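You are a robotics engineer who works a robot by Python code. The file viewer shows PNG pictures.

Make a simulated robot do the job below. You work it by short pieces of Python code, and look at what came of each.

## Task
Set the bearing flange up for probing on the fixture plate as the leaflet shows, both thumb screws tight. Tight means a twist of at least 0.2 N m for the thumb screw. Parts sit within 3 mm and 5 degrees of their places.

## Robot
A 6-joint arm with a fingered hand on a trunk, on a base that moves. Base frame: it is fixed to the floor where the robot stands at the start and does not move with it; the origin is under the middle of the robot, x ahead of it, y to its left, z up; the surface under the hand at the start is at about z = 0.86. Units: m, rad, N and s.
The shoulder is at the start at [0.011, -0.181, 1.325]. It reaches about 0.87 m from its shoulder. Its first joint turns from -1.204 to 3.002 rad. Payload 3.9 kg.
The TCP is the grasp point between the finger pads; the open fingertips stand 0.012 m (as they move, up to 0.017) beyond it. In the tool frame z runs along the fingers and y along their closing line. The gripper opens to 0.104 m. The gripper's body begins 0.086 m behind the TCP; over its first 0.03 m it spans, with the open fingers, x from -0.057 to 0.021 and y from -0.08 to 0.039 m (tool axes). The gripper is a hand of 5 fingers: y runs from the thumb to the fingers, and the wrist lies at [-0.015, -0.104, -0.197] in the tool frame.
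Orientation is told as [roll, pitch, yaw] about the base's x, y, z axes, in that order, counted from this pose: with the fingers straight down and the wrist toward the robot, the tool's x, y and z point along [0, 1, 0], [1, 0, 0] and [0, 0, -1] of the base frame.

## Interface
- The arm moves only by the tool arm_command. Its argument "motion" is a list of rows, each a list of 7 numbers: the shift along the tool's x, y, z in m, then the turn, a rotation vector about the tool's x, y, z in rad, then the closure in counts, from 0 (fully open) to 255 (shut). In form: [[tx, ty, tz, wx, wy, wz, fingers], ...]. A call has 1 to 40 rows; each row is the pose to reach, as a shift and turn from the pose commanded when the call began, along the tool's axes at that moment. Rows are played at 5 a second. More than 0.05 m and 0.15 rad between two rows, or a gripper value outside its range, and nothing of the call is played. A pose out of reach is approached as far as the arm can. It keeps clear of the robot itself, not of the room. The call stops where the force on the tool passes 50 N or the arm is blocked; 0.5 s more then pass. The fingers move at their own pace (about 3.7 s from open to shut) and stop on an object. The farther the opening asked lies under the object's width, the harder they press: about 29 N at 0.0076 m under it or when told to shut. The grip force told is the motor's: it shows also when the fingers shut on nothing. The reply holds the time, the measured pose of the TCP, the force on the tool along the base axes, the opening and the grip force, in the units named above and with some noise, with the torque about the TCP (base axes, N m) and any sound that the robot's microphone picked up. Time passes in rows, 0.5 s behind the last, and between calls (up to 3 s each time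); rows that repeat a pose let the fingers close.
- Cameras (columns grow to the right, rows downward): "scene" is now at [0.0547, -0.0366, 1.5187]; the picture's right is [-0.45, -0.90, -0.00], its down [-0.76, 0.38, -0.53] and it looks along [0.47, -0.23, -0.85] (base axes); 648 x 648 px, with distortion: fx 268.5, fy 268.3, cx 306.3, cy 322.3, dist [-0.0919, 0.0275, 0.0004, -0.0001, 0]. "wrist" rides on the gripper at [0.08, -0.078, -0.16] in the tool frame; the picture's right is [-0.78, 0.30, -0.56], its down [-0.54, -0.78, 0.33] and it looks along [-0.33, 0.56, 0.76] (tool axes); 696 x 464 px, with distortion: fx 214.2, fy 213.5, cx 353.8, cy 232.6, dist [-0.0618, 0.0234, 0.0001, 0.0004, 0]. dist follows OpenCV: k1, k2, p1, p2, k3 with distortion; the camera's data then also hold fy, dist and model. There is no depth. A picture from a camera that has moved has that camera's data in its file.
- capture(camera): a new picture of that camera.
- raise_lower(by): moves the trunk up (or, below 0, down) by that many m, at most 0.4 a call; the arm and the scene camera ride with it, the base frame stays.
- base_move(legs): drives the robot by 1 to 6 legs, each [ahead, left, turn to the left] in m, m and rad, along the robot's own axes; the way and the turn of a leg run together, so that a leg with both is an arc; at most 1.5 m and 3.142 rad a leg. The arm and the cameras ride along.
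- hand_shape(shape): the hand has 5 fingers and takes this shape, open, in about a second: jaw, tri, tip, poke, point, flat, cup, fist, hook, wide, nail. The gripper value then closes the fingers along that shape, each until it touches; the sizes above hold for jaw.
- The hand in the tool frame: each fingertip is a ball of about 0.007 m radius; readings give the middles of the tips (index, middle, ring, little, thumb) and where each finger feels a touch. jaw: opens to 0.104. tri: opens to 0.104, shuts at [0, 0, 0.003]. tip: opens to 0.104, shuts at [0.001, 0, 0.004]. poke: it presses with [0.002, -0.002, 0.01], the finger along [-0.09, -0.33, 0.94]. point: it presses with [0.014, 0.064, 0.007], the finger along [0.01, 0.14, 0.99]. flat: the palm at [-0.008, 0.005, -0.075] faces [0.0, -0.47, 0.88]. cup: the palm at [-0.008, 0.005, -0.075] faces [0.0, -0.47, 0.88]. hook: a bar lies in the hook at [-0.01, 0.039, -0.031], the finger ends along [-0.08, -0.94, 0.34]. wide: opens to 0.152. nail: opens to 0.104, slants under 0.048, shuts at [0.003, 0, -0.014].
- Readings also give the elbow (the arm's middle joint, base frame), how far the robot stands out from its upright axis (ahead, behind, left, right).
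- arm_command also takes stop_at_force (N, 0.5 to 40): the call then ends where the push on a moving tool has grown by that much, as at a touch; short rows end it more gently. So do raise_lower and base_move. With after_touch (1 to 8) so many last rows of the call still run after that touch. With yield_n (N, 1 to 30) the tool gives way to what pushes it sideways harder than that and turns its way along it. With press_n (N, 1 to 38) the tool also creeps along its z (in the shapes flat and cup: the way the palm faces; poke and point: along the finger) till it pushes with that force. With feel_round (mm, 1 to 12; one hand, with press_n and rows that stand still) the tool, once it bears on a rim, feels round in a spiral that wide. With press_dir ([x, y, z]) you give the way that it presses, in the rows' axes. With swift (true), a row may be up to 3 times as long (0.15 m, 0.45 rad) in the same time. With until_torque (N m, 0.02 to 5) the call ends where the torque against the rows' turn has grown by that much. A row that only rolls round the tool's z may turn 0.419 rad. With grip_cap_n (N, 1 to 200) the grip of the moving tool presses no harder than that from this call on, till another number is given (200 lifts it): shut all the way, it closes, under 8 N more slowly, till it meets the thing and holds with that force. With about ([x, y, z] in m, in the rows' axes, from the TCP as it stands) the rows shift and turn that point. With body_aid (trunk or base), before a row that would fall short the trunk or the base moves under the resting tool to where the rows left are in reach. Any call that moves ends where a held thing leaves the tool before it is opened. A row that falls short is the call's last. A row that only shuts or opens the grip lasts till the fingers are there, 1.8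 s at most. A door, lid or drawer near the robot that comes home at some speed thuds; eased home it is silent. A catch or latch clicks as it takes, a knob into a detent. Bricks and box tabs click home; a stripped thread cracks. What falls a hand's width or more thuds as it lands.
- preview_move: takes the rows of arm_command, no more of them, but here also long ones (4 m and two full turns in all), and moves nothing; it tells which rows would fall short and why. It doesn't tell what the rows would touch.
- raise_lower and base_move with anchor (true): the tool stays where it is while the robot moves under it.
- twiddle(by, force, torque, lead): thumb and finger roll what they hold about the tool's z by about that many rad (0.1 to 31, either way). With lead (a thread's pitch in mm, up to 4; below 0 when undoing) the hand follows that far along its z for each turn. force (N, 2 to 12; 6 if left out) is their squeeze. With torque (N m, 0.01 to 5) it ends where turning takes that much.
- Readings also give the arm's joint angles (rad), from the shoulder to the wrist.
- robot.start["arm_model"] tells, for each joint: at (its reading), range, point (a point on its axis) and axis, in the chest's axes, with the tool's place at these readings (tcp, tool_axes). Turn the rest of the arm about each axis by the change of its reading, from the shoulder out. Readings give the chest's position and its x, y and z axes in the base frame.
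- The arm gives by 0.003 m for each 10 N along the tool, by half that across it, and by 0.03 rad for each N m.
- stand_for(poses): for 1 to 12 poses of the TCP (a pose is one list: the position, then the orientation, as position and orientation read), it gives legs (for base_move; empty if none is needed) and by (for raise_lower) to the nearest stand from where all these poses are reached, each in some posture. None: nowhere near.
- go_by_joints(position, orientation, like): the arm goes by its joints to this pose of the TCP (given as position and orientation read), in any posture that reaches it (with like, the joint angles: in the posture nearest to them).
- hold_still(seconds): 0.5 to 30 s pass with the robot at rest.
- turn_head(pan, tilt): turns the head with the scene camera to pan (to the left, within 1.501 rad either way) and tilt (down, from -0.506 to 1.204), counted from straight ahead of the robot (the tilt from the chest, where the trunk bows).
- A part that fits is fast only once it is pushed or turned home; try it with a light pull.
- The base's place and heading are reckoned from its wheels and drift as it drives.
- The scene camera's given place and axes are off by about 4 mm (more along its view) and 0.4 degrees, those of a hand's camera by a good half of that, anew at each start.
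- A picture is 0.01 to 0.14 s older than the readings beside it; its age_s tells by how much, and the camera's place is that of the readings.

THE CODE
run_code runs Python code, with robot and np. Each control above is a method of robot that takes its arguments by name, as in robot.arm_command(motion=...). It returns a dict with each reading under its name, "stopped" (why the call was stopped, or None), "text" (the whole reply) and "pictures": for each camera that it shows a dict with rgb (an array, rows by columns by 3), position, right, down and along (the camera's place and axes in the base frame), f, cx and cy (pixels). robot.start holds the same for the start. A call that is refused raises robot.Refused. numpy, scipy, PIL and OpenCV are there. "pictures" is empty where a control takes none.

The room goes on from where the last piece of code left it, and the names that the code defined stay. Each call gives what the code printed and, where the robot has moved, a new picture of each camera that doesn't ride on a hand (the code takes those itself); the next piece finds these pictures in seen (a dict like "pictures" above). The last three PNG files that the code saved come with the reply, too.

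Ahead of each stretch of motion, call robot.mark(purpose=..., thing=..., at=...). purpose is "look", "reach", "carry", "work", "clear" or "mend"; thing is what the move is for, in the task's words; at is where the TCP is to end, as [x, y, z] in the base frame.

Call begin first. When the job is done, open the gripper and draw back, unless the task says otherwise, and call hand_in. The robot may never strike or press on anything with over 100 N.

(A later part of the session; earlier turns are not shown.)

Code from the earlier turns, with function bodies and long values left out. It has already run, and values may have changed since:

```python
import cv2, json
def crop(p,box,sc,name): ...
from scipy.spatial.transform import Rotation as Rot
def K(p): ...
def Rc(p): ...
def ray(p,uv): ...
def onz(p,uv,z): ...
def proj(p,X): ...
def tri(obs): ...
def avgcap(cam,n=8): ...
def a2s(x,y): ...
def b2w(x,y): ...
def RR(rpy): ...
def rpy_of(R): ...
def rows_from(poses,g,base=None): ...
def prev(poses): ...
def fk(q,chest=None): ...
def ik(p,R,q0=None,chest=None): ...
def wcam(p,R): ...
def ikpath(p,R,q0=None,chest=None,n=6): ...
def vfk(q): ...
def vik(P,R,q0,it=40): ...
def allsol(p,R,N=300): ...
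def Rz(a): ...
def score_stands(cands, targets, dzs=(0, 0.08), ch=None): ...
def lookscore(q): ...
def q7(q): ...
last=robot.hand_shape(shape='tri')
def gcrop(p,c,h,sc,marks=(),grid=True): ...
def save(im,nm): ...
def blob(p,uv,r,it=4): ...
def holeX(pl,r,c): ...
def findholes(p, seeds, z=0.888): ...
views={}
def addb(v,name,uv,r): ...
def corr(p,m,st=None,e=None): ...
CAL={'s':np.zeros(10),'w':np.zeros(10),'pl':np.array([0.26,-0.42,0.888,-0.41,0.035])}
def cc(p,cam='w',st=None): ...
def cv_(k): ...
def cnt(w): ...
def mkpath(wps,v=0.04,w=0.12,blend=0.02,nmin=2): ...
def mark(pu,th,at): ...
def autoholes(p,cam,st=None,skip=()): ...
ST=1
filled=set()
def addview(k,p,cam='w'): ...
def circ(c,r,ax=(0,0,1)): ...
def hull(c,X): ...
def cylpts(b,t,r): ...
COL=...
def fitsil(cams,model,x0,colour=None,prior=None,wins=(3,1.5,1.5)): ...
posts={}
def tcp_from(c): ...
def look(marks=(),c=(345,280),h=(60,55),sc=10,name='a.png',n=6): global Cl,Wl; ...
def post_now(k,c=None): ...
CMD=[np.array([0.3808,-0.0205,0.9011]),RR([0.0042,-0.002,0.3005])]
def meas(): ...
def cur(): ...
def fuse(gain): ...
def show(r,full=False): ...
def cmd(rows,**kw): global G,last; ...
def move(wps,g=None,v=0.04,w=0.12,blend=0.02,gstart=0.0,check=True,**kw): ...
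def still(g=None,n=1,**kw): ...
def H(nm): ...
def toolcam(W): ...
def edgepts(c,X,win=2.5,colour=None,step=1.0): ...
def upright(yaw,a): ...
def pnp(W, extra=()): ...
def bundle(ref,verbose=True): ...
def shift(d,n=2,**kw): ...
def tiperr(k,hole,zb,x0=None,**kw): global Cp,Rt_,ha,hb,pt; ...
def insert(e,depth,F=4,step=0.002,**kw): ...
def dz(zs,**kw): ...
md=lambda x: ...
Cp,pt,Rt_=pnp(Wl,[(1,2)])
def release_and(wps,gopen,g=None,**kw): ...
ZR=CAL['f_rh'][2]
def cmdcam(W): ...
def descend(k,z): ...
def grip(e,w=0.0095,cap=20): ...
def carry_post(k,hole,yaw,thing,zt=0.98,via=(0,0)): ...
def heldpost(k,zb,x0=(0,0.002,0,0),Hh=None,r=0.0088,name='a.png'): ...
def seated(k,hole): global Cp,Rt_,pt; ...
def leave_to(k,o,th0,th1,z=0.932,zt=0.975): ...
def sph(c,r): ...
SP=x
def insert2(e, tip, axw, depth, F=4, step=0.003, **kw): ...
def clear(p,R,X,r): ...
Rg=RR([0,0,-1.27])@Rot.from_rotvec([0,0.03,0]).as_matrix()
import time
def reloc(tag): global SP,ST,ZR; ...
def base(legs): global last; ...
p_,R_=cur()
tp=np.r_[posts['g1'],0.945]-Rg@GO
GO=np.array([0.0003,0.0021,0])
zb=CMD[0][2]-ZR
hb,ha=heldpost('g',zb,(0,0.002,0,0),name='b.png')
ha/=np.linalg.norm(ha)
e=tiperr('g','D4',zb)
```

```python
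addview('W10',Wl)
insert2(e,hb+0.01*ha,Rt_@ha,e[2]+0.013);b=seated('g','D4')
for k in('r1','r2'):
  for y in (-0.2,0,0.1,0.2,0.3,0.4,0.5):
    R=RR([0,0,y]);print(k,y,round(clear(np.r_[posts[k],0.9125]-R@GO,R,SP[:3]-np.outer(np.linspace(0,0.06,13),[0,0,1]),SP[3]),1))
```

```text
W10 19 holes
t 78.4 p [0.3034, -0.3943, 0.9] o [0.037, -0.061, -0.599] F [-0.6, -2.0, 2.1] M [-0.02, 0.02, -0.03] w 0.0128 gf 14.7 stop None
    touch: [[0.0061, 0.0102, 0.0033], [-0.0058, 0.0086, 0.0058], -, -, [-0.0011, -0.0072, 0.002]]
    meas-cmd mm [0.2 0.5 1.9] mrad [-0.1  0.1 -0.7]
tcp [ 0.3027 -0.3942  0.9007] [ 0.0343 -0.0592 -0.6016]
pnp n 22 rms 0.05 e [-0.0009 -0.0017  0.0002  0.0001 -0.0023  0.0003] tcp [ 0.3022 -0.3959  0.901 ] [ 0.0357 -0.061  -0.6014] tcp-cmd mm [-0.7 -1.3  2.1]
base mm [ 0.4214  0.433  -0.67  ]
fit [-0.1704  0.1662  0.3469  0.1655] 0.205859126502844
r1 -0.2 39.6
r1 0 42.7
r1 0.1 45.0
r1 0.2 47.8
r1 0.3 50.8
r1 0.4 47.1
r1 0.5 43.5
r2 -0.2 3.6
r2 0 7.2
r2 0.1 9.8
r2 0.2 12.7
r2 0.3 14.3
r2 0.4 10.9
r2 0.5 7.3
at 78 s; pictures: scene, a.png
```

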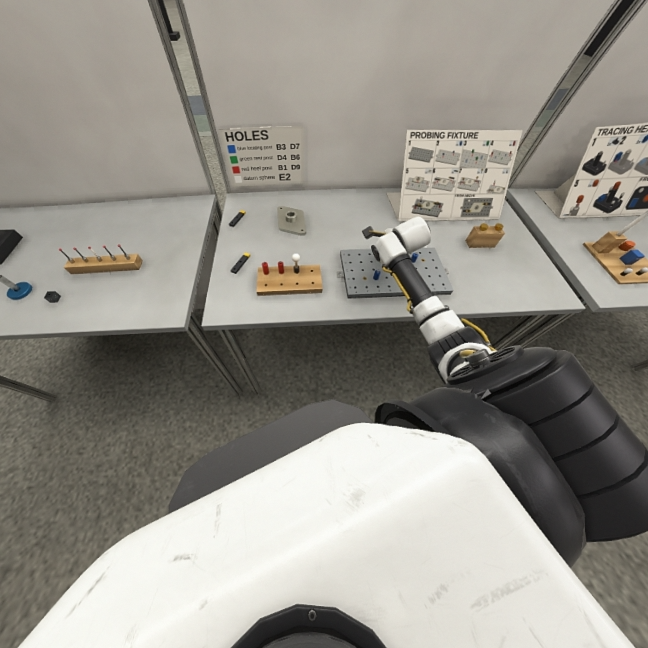

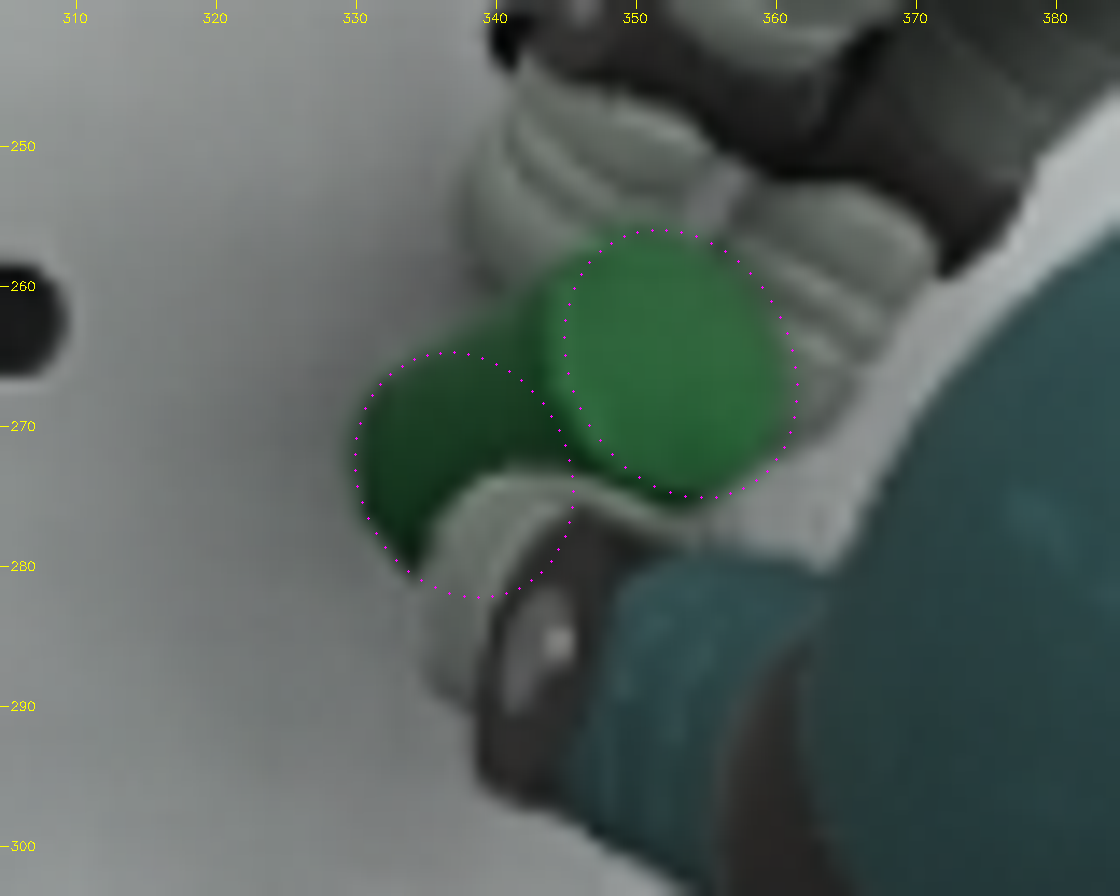

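```python
filled.add((3,3));bundle(ST,False)
leave_to('r1',[0,0,0.0],'green rest post','red heel post',z=0.945,zt=0.99)
e=descend('r1',0.911)
assert not last['stopped'] and np.abs(e).max()<0.003
grip(e*0.7,0.009);look();zb=CMD[0][2]-ZR;hb,ha=heldpost('r',zb,(0,0.002,0,0),name='b.png')
```

```text
w [ 0.0014  0.0015 -0.0006  0.0013 -0.0012 -0.0014 -0.0009 -0.7193 -0.6818 -0.0002] +- [0.0003 0.0004 0.0015 0.0014 0.0018 0.0012 0.002  0.3584 0.2722 0.0005]
pl [ 0.2595 -0.415   0.8793 -0.4058  0.035 ] +- [0.0006 0.0009 0.0013 0.0017 0.    ]
W9 19 rms 0.08 [ 0.0001 -0.     -0.      0.0004 -0.0007  0.0006]
W10 19 rms 0.05 [-0.0001 -0.0011  0.0001 -0.0001 -0.0006 -0.001 ]
tool [[0.29, 0.05], [-1.4, 0.08], [-1.44, -0.0], [-0.01, 0.0]]
t 80.4 p [0.3036, -0.3941, 0.8982] o [0.038, -0.06, -0.599] F [-0.2, 0.2, -0.4] M [0.01, 0.0, 0.01] w 0.0299 gf 0.2 stop None
    mean force: [-0.19, -0.52, 0.76]
    meas-cmd mm [ 0.1  0.6 -0.4] mrad [ 1.5 -0.4 -0.1]
t 83.8 p [0.4223, -0.0405, 0.943] o [0.003, -0.004, 0.002] F [-0.6, 0.0, -0.1] M [0.01, -0.01, -0.02] w 0.0298 gf 0.1 stop None
    meas-cmd mm [-1.1 -0.4 -1.9] mrad [ 1.4 -2.7  1.6]
tcp [ 0.4234 -0.0408  0.9432] [-0.0002 -0.0013  0.0012]
r1 [ 0.4291 -0.039 ] 77 0.28
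e [-0.0033 -0.0011  0.0335]
t 85.7 p [0.4269, -0.0403, 0.9116] o [0.003, -0.004, 0.002] F [0.3, -0.1, -0.2] M [0.03, -0.03, 0.02] w 0.0298 gf 0.0 stop None
    meas-cmd mm [-0.  -0.6  0.5] mrad [ 1.7 -1.5  1.5]
tcp [ 0.427  -0.0394  0.9114] [ 0.0011 -0.0004  0.0019]
r1 [ 0.4272 -0.0382] 89 0.24
e tool [-0.0009  0.0019 -0.0001]
t 87.6 p [0.4267, -0.0395, 0.9114] o [0.003, -0.004, 0.002] F [0.2, 1.1, -0.3] M [0.01, 0.02, 0.03] w 0.012 gf 9.5 stop None
    mean force: [0.27, -0.03, -0.25]
    touch: [[0.0059, 0.0083, 0.0044], [-0.0049, 0.0081, 0.0031], -, -, [0.0005, -0.0069, 0.0025]]
    meas-cmd mm [ 0.9 -0.7 -0.3] mrad [ 0.7 -2.3  0.3]
tcp [ 0.4264 -0.0394  0.9103] [ 0.     -0.0027  0.0001]
held base [0.0004 0.0009 0.0307] axis [ 0.0125 -0.0511  0.9986] 69 0.18
at 88 s; pictures: scene, a.png, b.png
```

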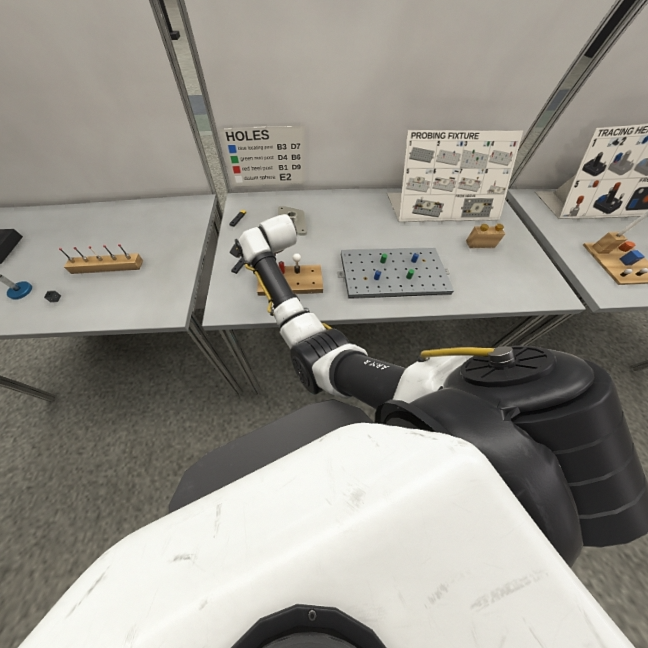

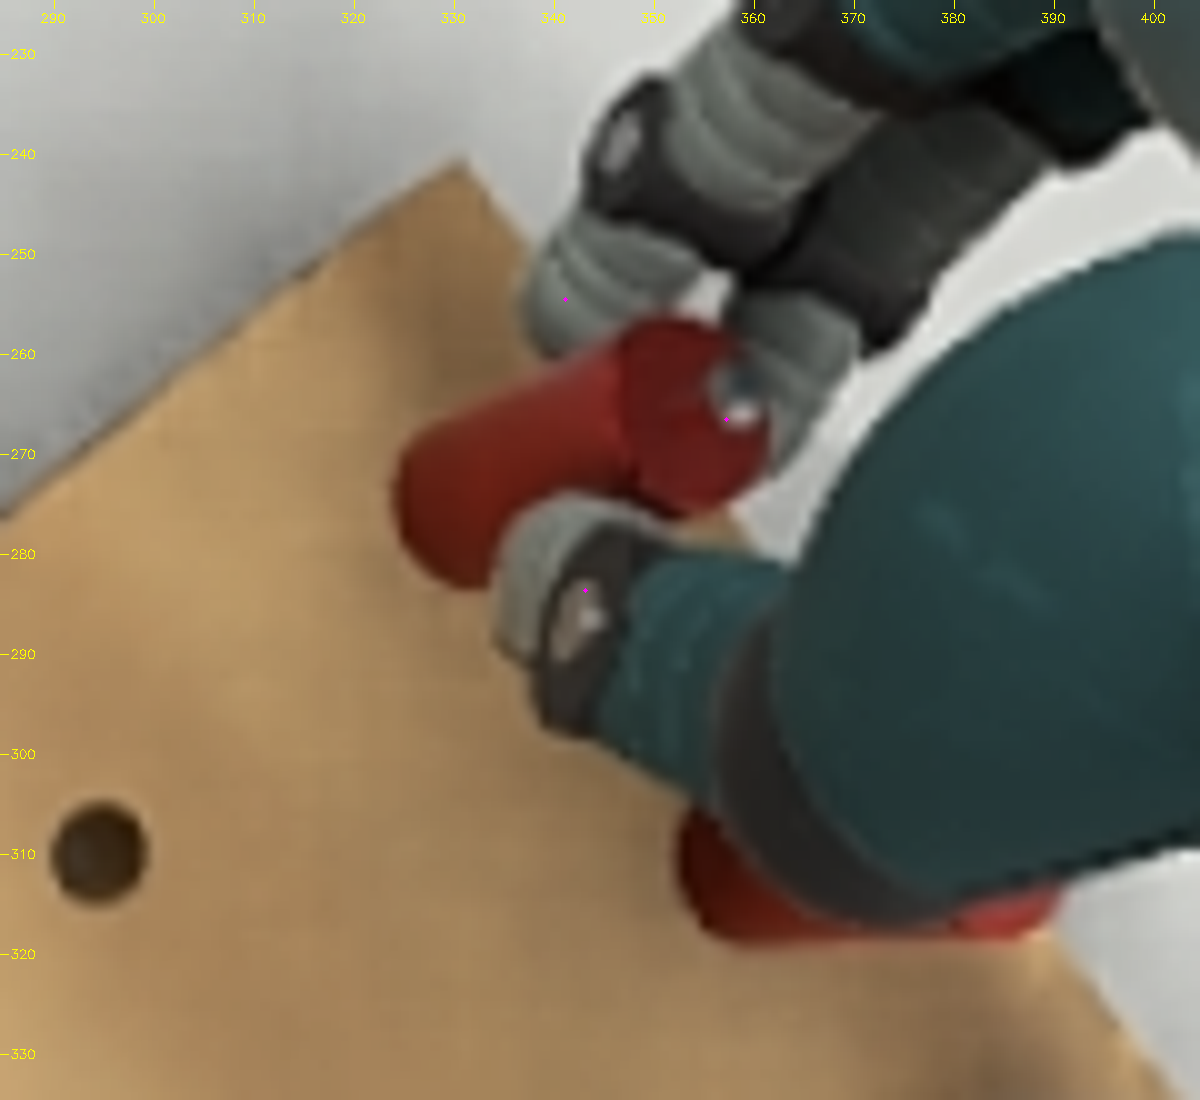

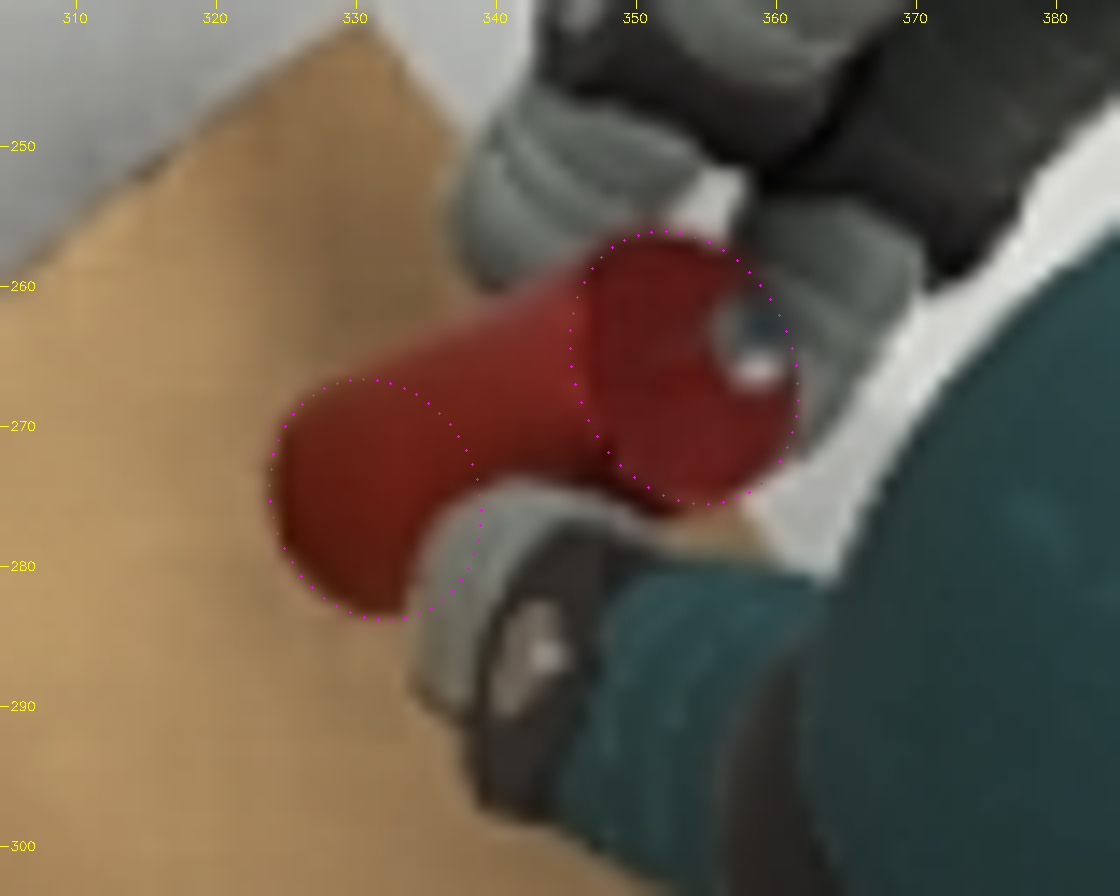

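```python
ZR=CAL['f_rh'][2];print(ZR);zb=CMD[0][2]-ZR;hb,ha=heldpost('r',zb,(0,0.002,0,0),name='b.png')
cams=[cv_(k) for k in('W1','W2','W9')]
x=fitsil(cams,lambda x:cylpts([x[0],x[1],ZR],[x[0],x[1],ZR+x[2]],0.0088),[*posts['r2'],0.0385],COL['r'])[0];print(x,posts['r2']);posts['r2']=x[:2]
ha=ha*[0.7,0.7,1];ha/=np.linalg.norm(ha)
carry_post('r','D9',-0.6,'red heel post',zt=1.018)
e=tiperr('r','D9',zb)
```

```text
0.8795030109919387
held base [0.0001 0.0012 0.0316] axis [ 0.0198 -0.0588  0.9981] 68 0.19
[ 0.408  -0.0827  0.0387] [ 0.4073 -0.0837]
t 92.4 p [0.2364, -0.5566, 0.9333] o [-0.014, -0.046, -0.596] F [-0.2, 0.5, -0.4] M [0.03, 0.0, 0.02] w 0.0124 gf 8.8 stop None
    touch: [[0.006, 0.009, 0.0041], [-0.0052, 0.0076, 0.0026], -, -, [0.0023, -0.0074, 0.0028]]
    meas-cmd mm [ 1.4 -0.   3.3] mrad [-2.8 -3.   3.1]
tcp [ 0.2356 -0.5548  0.9328] [-0.015  -0.0446 -0.5971]
held base [0.0003 0.0012 0.0316] axis [ 0.0035 -0.0489  0.9988] 66 0.1
pnp n 21 rms 0.05 e [-0.0007  0.0003 -0.0013 -0.0011 -0.0012  0.0002] tcp [ 0.2351 -0.5547  0.9316] [-0.0153 -0.0463 -0.5969] tcp-cmd mm [0.1 1.  1.1]
tip err mm [ 0.6066  1.0062 10.9096] [-0.0088 -0.0083 -0.9999]
at 92 s; pictures: scene, b.png, a.png
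```

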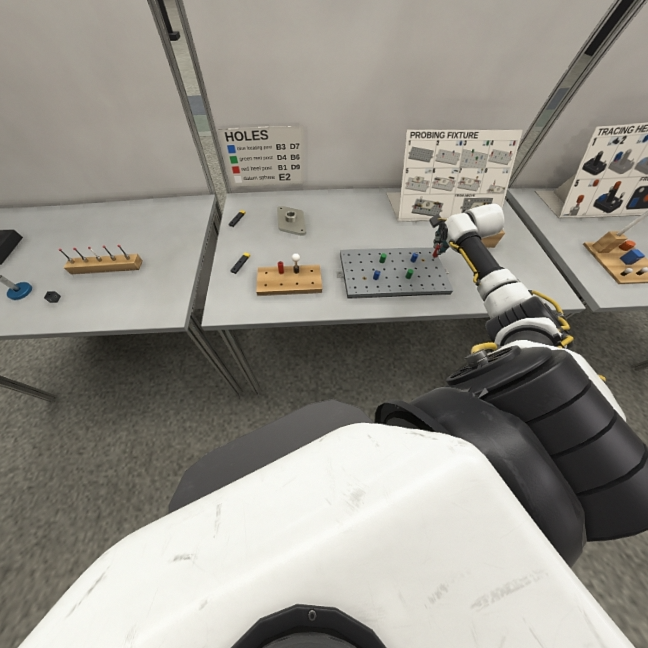

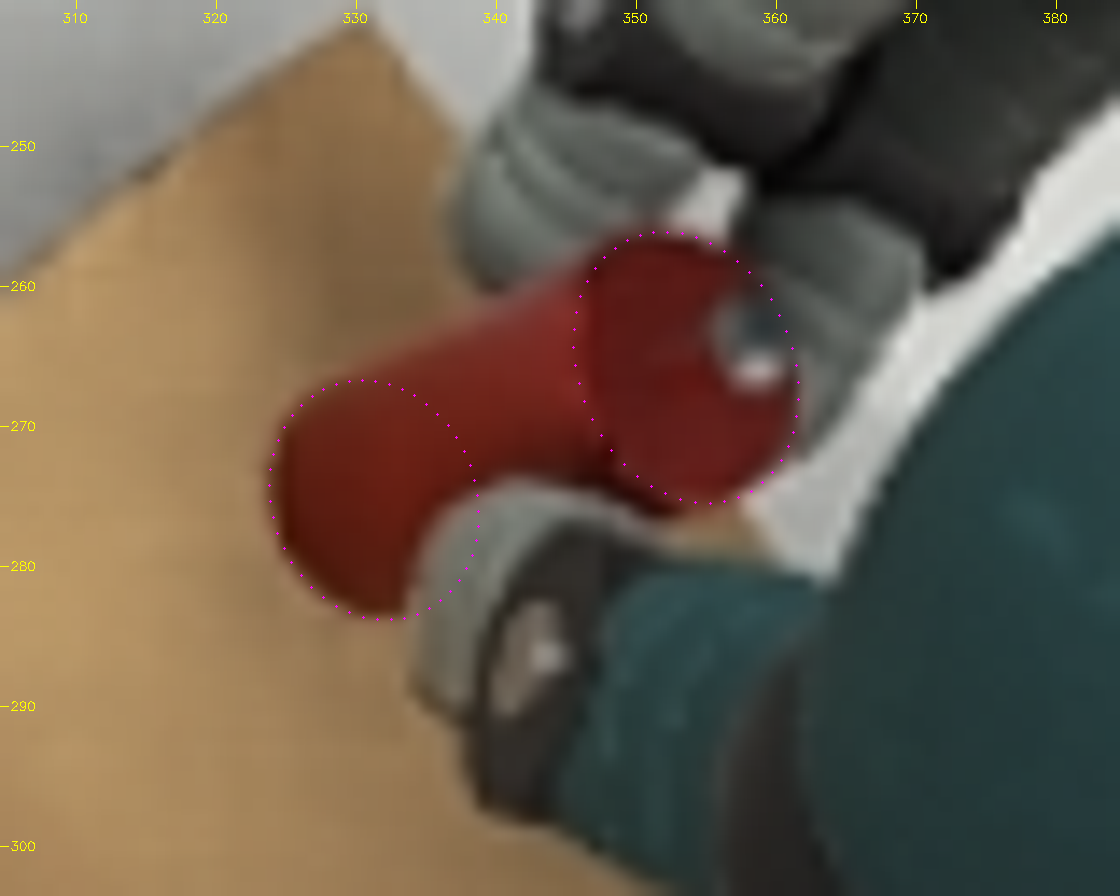

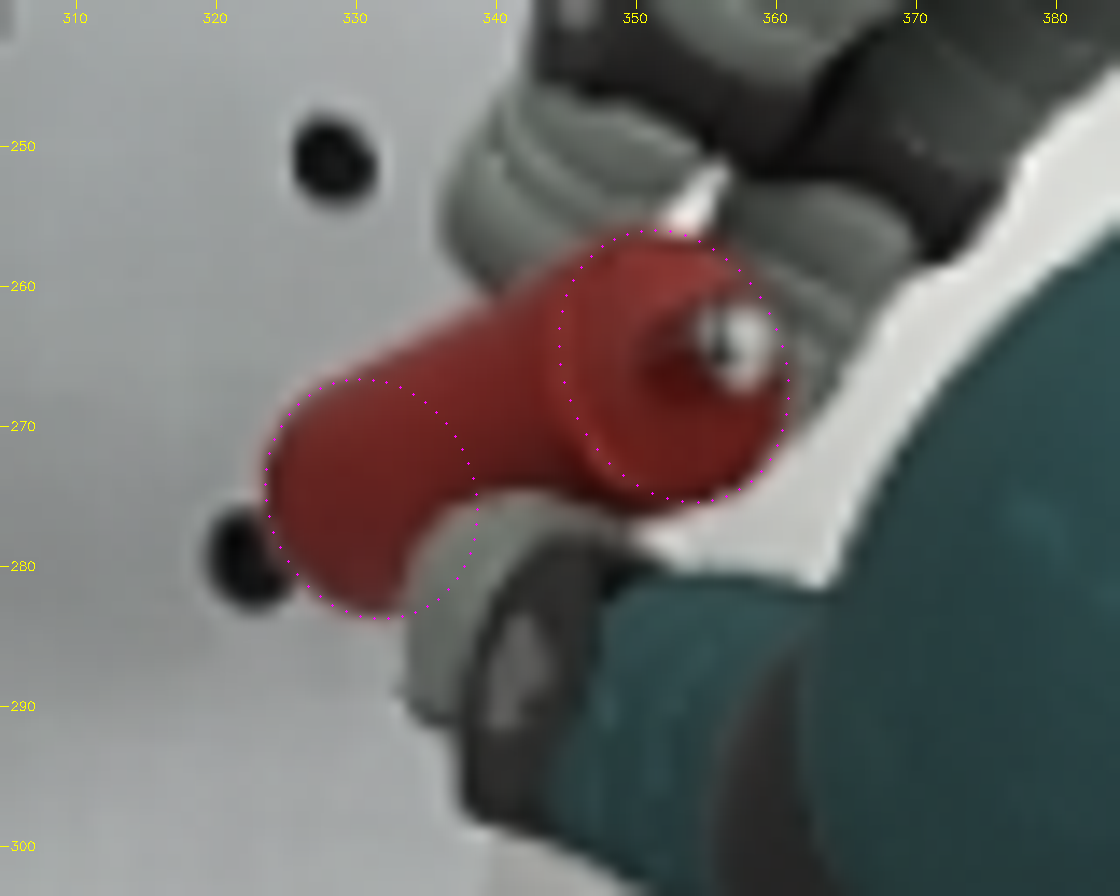

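```python
addview('W11',Wl)
insert2(e,hb+0.01*ha,Rt_@ha,e[2]+0.0125);b=seated('r','D9')
crop(Wl,(0,0,696,464),2,'b.png')
```

```text
W11 21 holes
t 95.1 p [0.2367, -0.5579, 0.9097] o [-0.015, -0.044, -0.595] F [-0.6, 0.2, 1.3] M [0.02, -0.01, -0.04] w 0.012 gf 9.1 stop stopped in row 9: the force on the tool changed by as much as was asked; the commanded pose now lies on the row's line, as far along as the tool got
    touch: [[0.0056, 0.0094, 0.0039], [-0.0042, 0.0076, 0.0029], -, -, [0.001, -0.0066, 0.0029]]
    stopped in row 9: the force on the tool changed by as much as was asked; the commanded pose now lies on the row's line, as far along as the tool got
    meas-cmd mm [ 1.6 -1.1  3.1] mrad [-2.2 -0.7  3.1]
tcp [ 0.2352 -0.5577  0.9108] [-0.016  -0.044  -0.5966]
pnp n 21 rms 0.07 e [-0.0007  0.0008 -0.0007 -0.0013 -0.0015 -0.0014] tcp [ 0.2346 -0.5572  0.9103] [-0.0162 -0.046  -0.598 ] tcp-cmd mm [-1.4  0.6  0. ]
base mm [ 0.1596 -1.3813 -0.4374]
fit [ 0.0341 -0.4372  0.5958 -1.6807] 0.1349361446058026
at 95 s; pictures: scene, a.png, b.png
```

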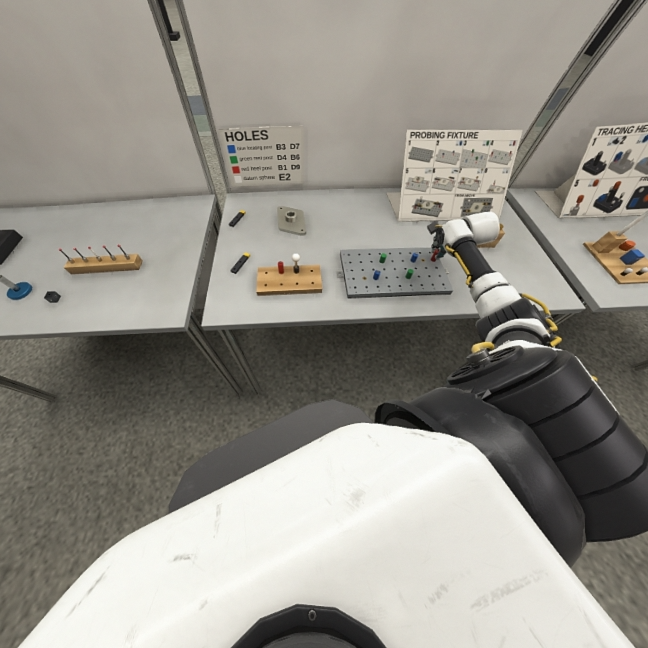

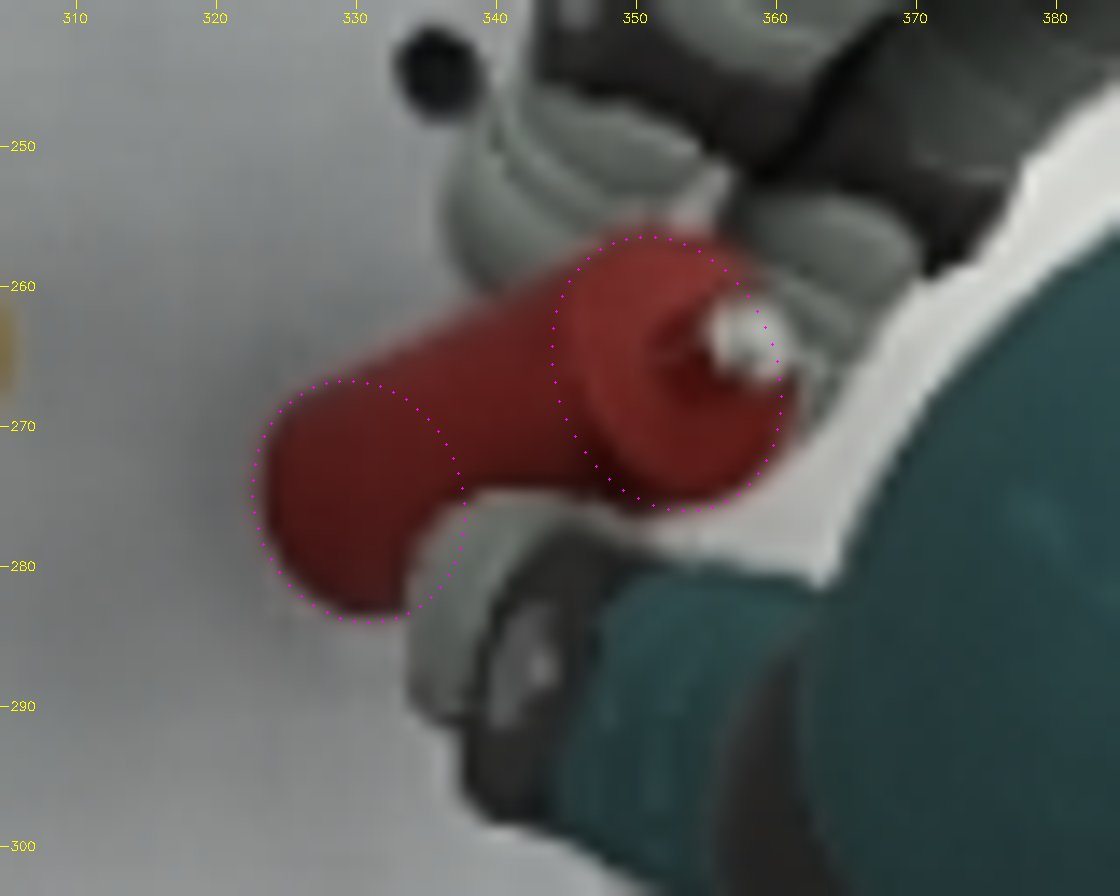

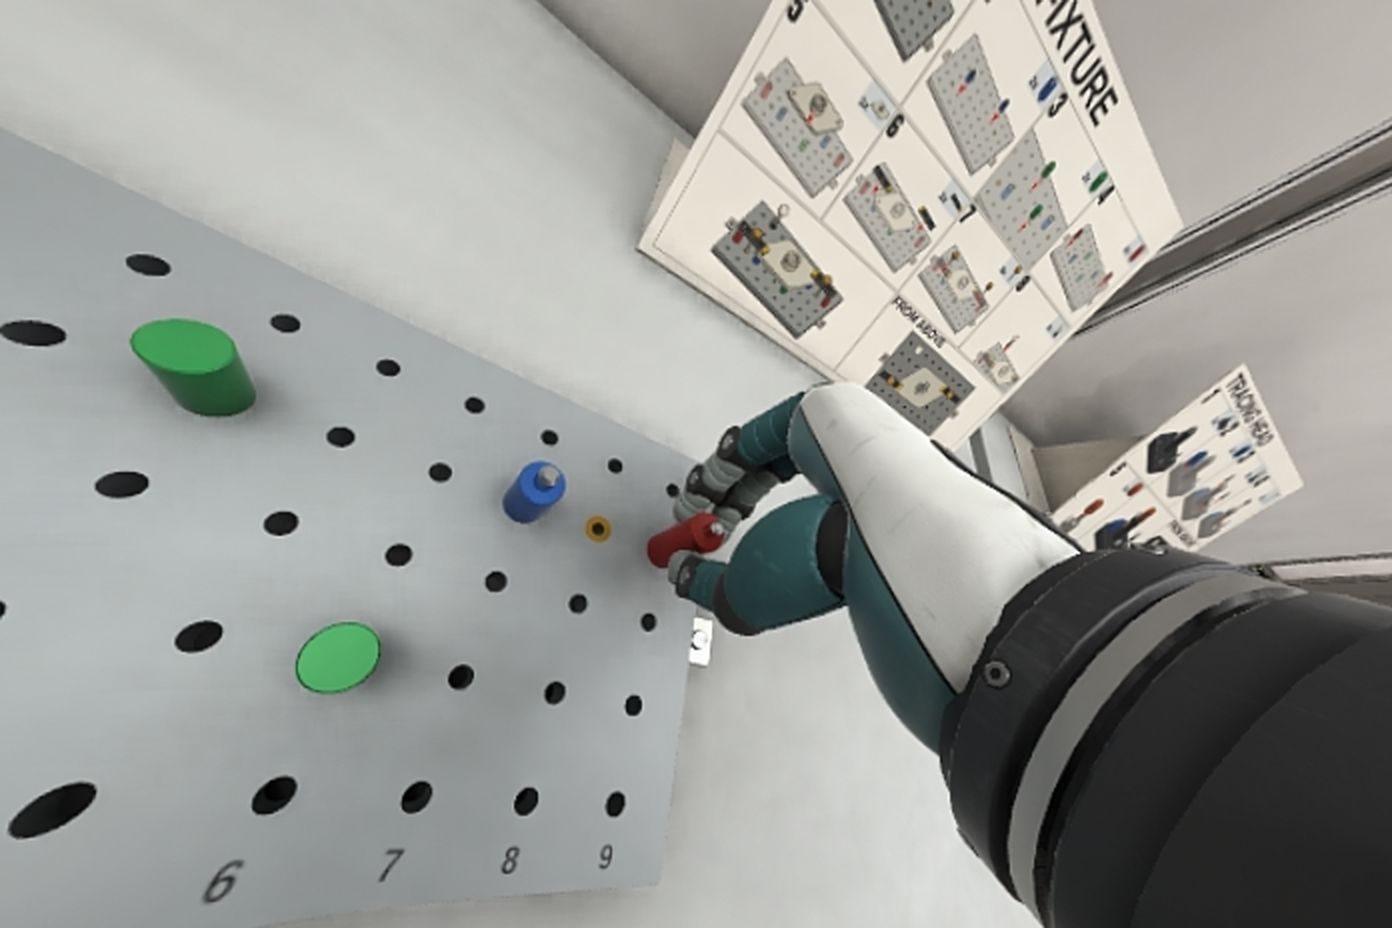

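```python
WL=Wl;filled.add((3,8))
def undist(p,uv): d=ray(p,uv)@Rc(p);return d[:,:2]/d[:,2:]
src=undist(WL,[b2w(638,247),b2w(1183,222),b2w(836,372),b2w(952,449),b2w(783,0),b2w(1088,0)])
hl=lambda a,b:np.cross([*a,1],[*b,1]);tl=np.cross(hl(src[0],src[4]),hl(src[1],src[5]));tl=tl[:2]/tl[2]
Hm=cv2.getPerspectiveTransform(np.float32([[0,1000],[1400,1000],[1400,0],[0,0]]),np.float32([src[0],src[3],src[1],tl]))
yy,xx=np.mgrid[300:1000,0:1400];q=np.c_[xx.ravel(),yy.ravel(),np.ones(xx.size)]@Hm.T;q/=q[:,2:]
uv=proj(WL,WL['position']+q@Rc(WL).T).reshape(*xx.shape,2).astype(np.float32)
save(cv2.remap(WL['rgb'],uv[...,0],uv[...,1],cv2.INTER_CUBIC),'c.png')
leave_to('r2',[0,0,0.27],'red heel post','red heel post',z=0.945,zt=0.995)
e=descend('r2',0.911)
assert not last['stopped'] and np.abs(e).max()<0.003
grip(e*0.7,0.009);look(name='b.png');zb=CMD[0][2]-ZR;hb,ha=heldpost('r',zb,(0,0.002,0,0),name='b.png')
```

```text
t 96.7 p [0.2355, -0.5568, 0.91] o [-0.016, -0.045, -0.594] F [-0.2, 0.0, 1.2] M [-0.01, -0.01, -0.01] w 0.0319 gf 0.0 stop None
    mean force: [-0.27, -0.04, 0.12]
    meas-cmd mm [-0.6  1.4 -1.2] mrad [ 0.  -0.6 -1.1]
t 100.8 p [0.4066, -0.082, 0.9454] o [-0.001, 0.007, 0.267] F [1.4, 0.2, -1.2] M [0.0, 0.0, 0.03] w 0.0319 gf 0.0 stop None
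    meas-cmd mm [ 0.2  1.2 -0.3] mrad [-2.6  6.4 -4.1]
tcp [ 0.406  -0.0828  0.944 ] [-0.0006  0.0067  0.2647]
r2 [ 0.4091 -0.084 ] 67 0.15
e [-0.001   0.0016  0.0339]
t 102.9 p [0.406, -0.0841, 0.9112] o [0.002, 0.006, 0.264] F [0.2, -0.5, -1.0] M [-0.03, -0.01, -0.01] w 0.0319 gf 0.0 stop None
    meas-cmd mm [-0.7  0.9  0.2] mrad [-0.4  3.8 -5.6]
tcp [ 0.407  -0.0839  0.9112] [-0.0011  0.005   0.2628]
r2 [ 0.4089 -0.0834] 81 0.24
e tool [-0.0005 -0.0001 -0.    ]
t 104.8 p [0.4061, -0.0837, 0.9115] o [0.002, 0.006, 0.264] F [-0.2, 0.8, -0.3] M [-0.01, -0.01, 0.03] w 0.0115 gf 9.7 stop None
    mean force: [-0.08, 0.01, -0.06]
    touch: [[0.0063, 0.0088, 0.0046], [-0.0065, 0.0069, 0.0031], -, -, [-0.0005, -0.0067, 0.0024]]
    meas-cmd mm [-0.4  1.1  0.4] mrad [-0.   2.4 -4.1]
tcp [ 0.4071 -0.0835  0.9115] [-0.0009  0.0039  0.2629]
held base [0.0003 0.0014 0.0317] axis [ 0.0376 -0.0453  0.9983] 64 0.13
at 105 s; pictures: scene, c.png, a.png, b.png
```

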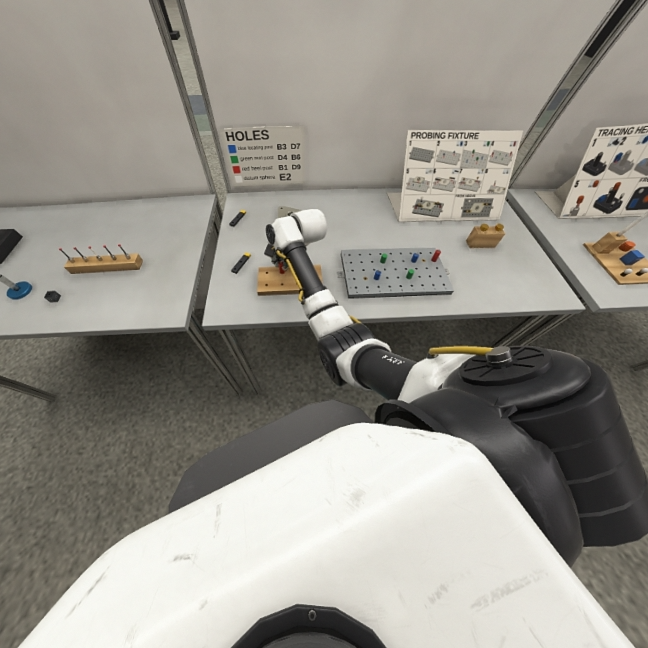

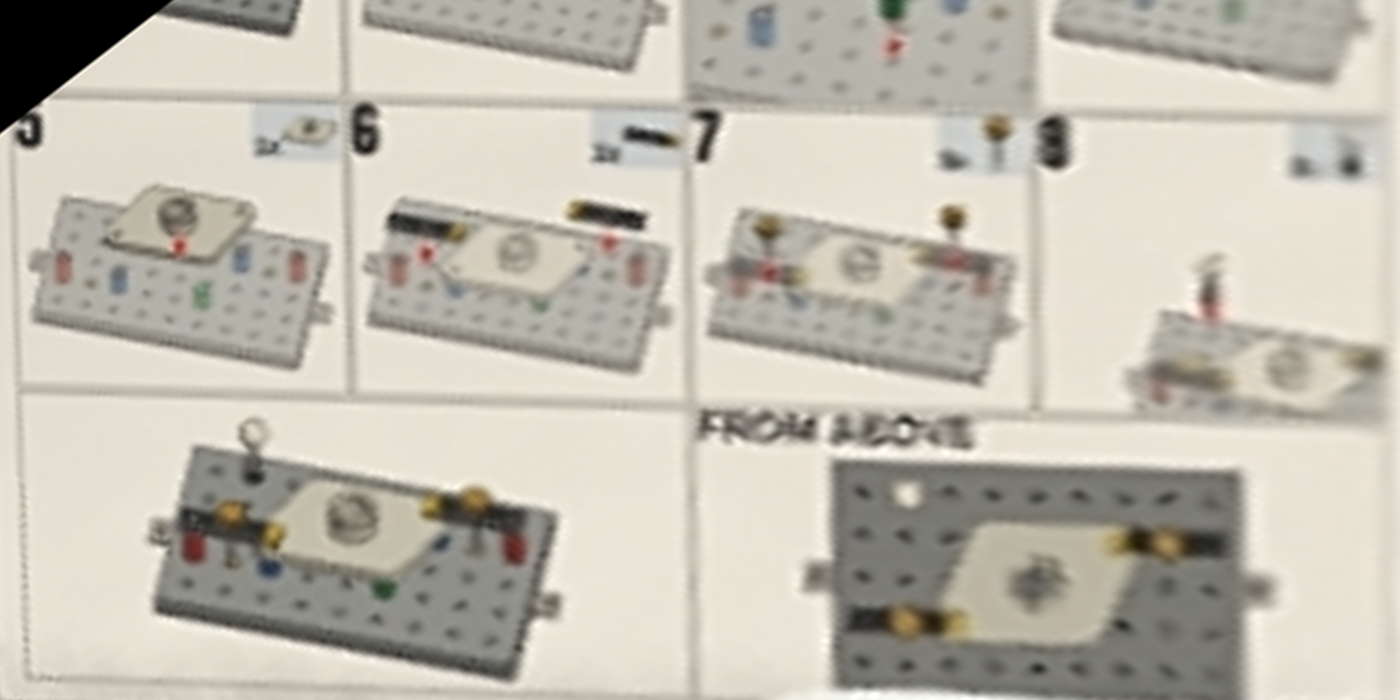

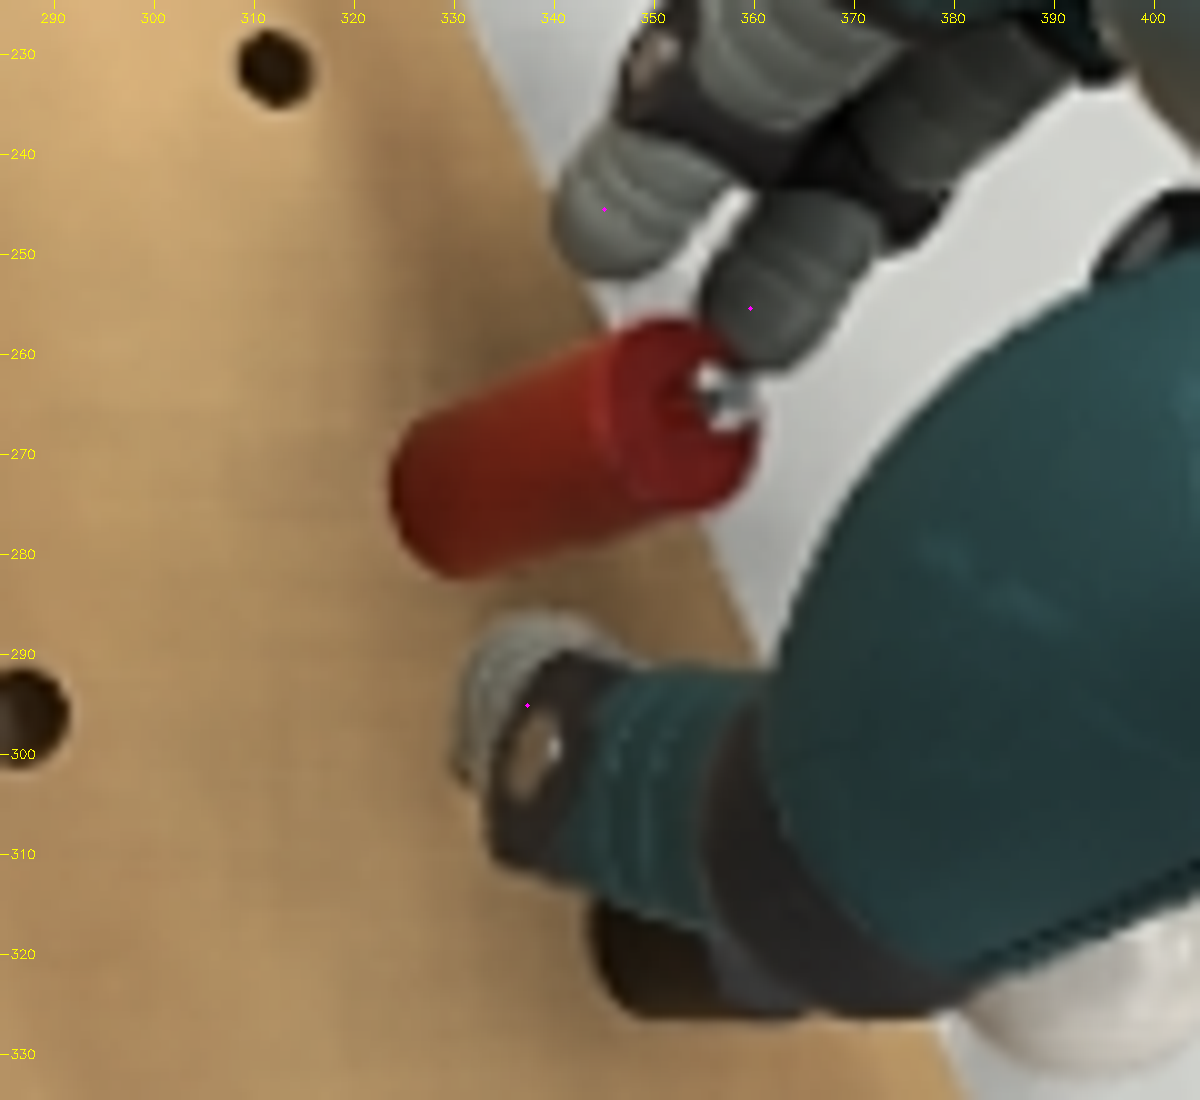

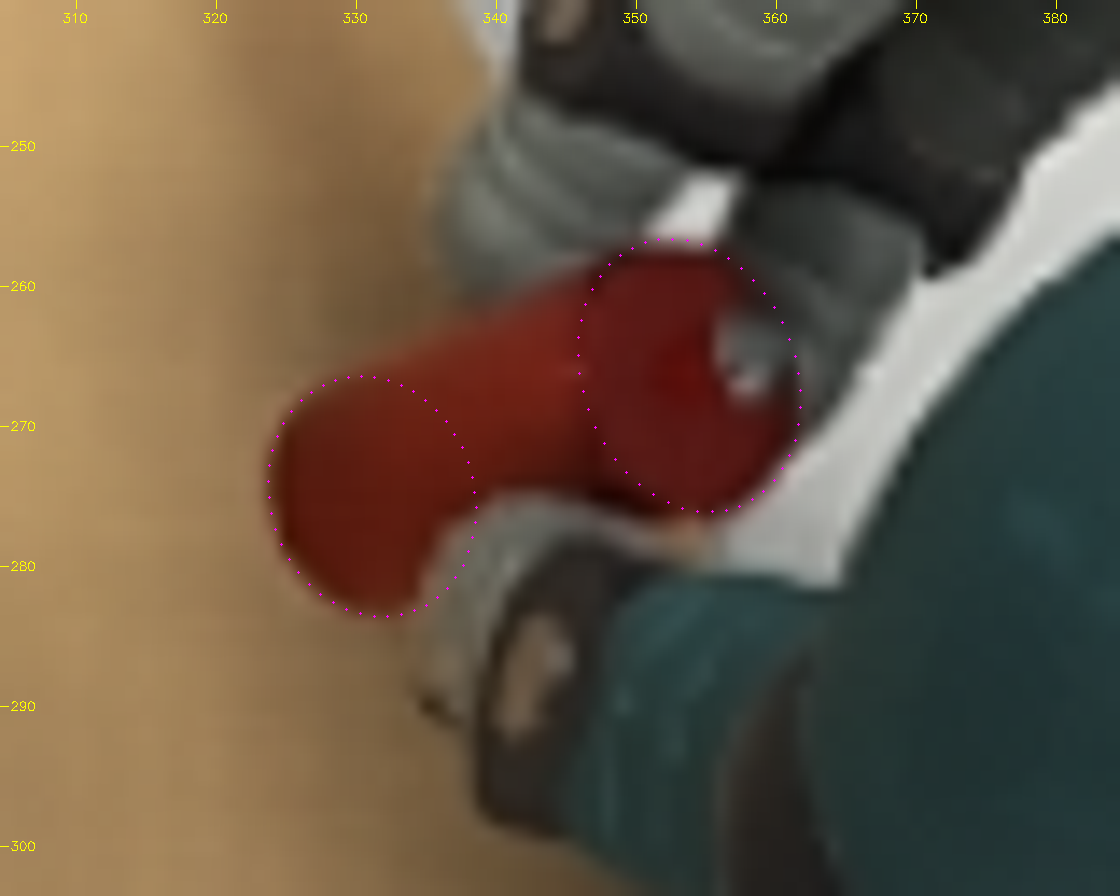

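```python
ha=ha*[0.6,0.7,1];ha/=np.linalg.norm(ha)
carry_post('r','B1',-0.1,'red heel post',zt=1.018)
e=tiperr('r','B1',zb,name='b.png');addview('W12',Wl)
assert np.abs(e[:2]).max()<0.003 and ha[2]>0.995
insert2(e,hb+0.01*ha,Rt_@ha,e[2]+0.0125);b=seated('r','B1')
```

```text
t 108.0 p [0.2815, -0.2737, 0.93] o [-0.019, -0.034, -0.099] F [0.2, 1.1, -0.5] M [0.02, -0.02, 0.02] w 0.01 gf 7.1 stop None
    touch: [[0.0058, 0.0078, 0.004], [-0.0064, 0.0074, 0.0035], -, -, [-0.0003, -0.0082, 0.0033]]
    meas-cmd mm [ 1.1 -2.1  0.1] mrad [ 4.  -2.1  0.2]
tcp [ 0.2813 -0.2744  0.9298] [-0.0179 -0.0329 -0.1002]
held base [0.0002 0.0006 0.0317] axis [ 0.0278 -0.0547  0.9981] 68 0.16
pnp n 19 rms 0.11 e [-0.0007  0.0014 -0.0011 -0.0008 -0.002   0.0002] tcp [ 0.2809 -0.2731  0.929 ] [-0.0185 -0.035  -0.0999] tcp-cmd mm [ 0.3 -0.6 -0.9]
tip err mm [-0.3367 -0.9075  8.0961] [-0.0188  0.0112 -0.9998]
W12 19 holes
t 110.4 p [0.2813, -0.2709, 0.9119] o [-0.031, -0.052, -0.099] F [1.0, -0.4, 0.3] M [0.01, 0.01, -0.02] w 0.0108 gf 9.4 stop stopped in row 8: the force on the tool changed by as much as was asked; the commanded pose now lies on the row's line, as far along as the tool got
    touch: [[0.0059, 0.0081, 0.0041], [-0.0049, 0.0081, 0.0035], -, -, [0.0, -0.0078, 0.0031]]
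    stopped in row 8: the force on the tool changed by as much as was asked; the commanded pose now lies on the row's line, as far along as the tool got
    meas-cmd mm [0.2 0.1 1.8] mrad [0.8 0.1 0.3]
tcp [ 0.2794 -0.2711  0.9101] [-0.0293 -0.0515 -0.099 ]
pnp n 15 rms 0.05 e [ 0.0001  0.      0.0006  0.0002 -0.001  -0.0001] tcp [ 0.2796 -0.2711  0.9108] [-0.029  -0.0526 -0.0992] tcp-cmd mm [-0.7 -0.1 -0.3]
base mm [-0.8494  0.5662 -0.0762]
fit [-0.4122 -0.2111 -0.8179  0.3875] 0.15258430236449552
at 110 s; pictures: scene, b.png, a.png
```

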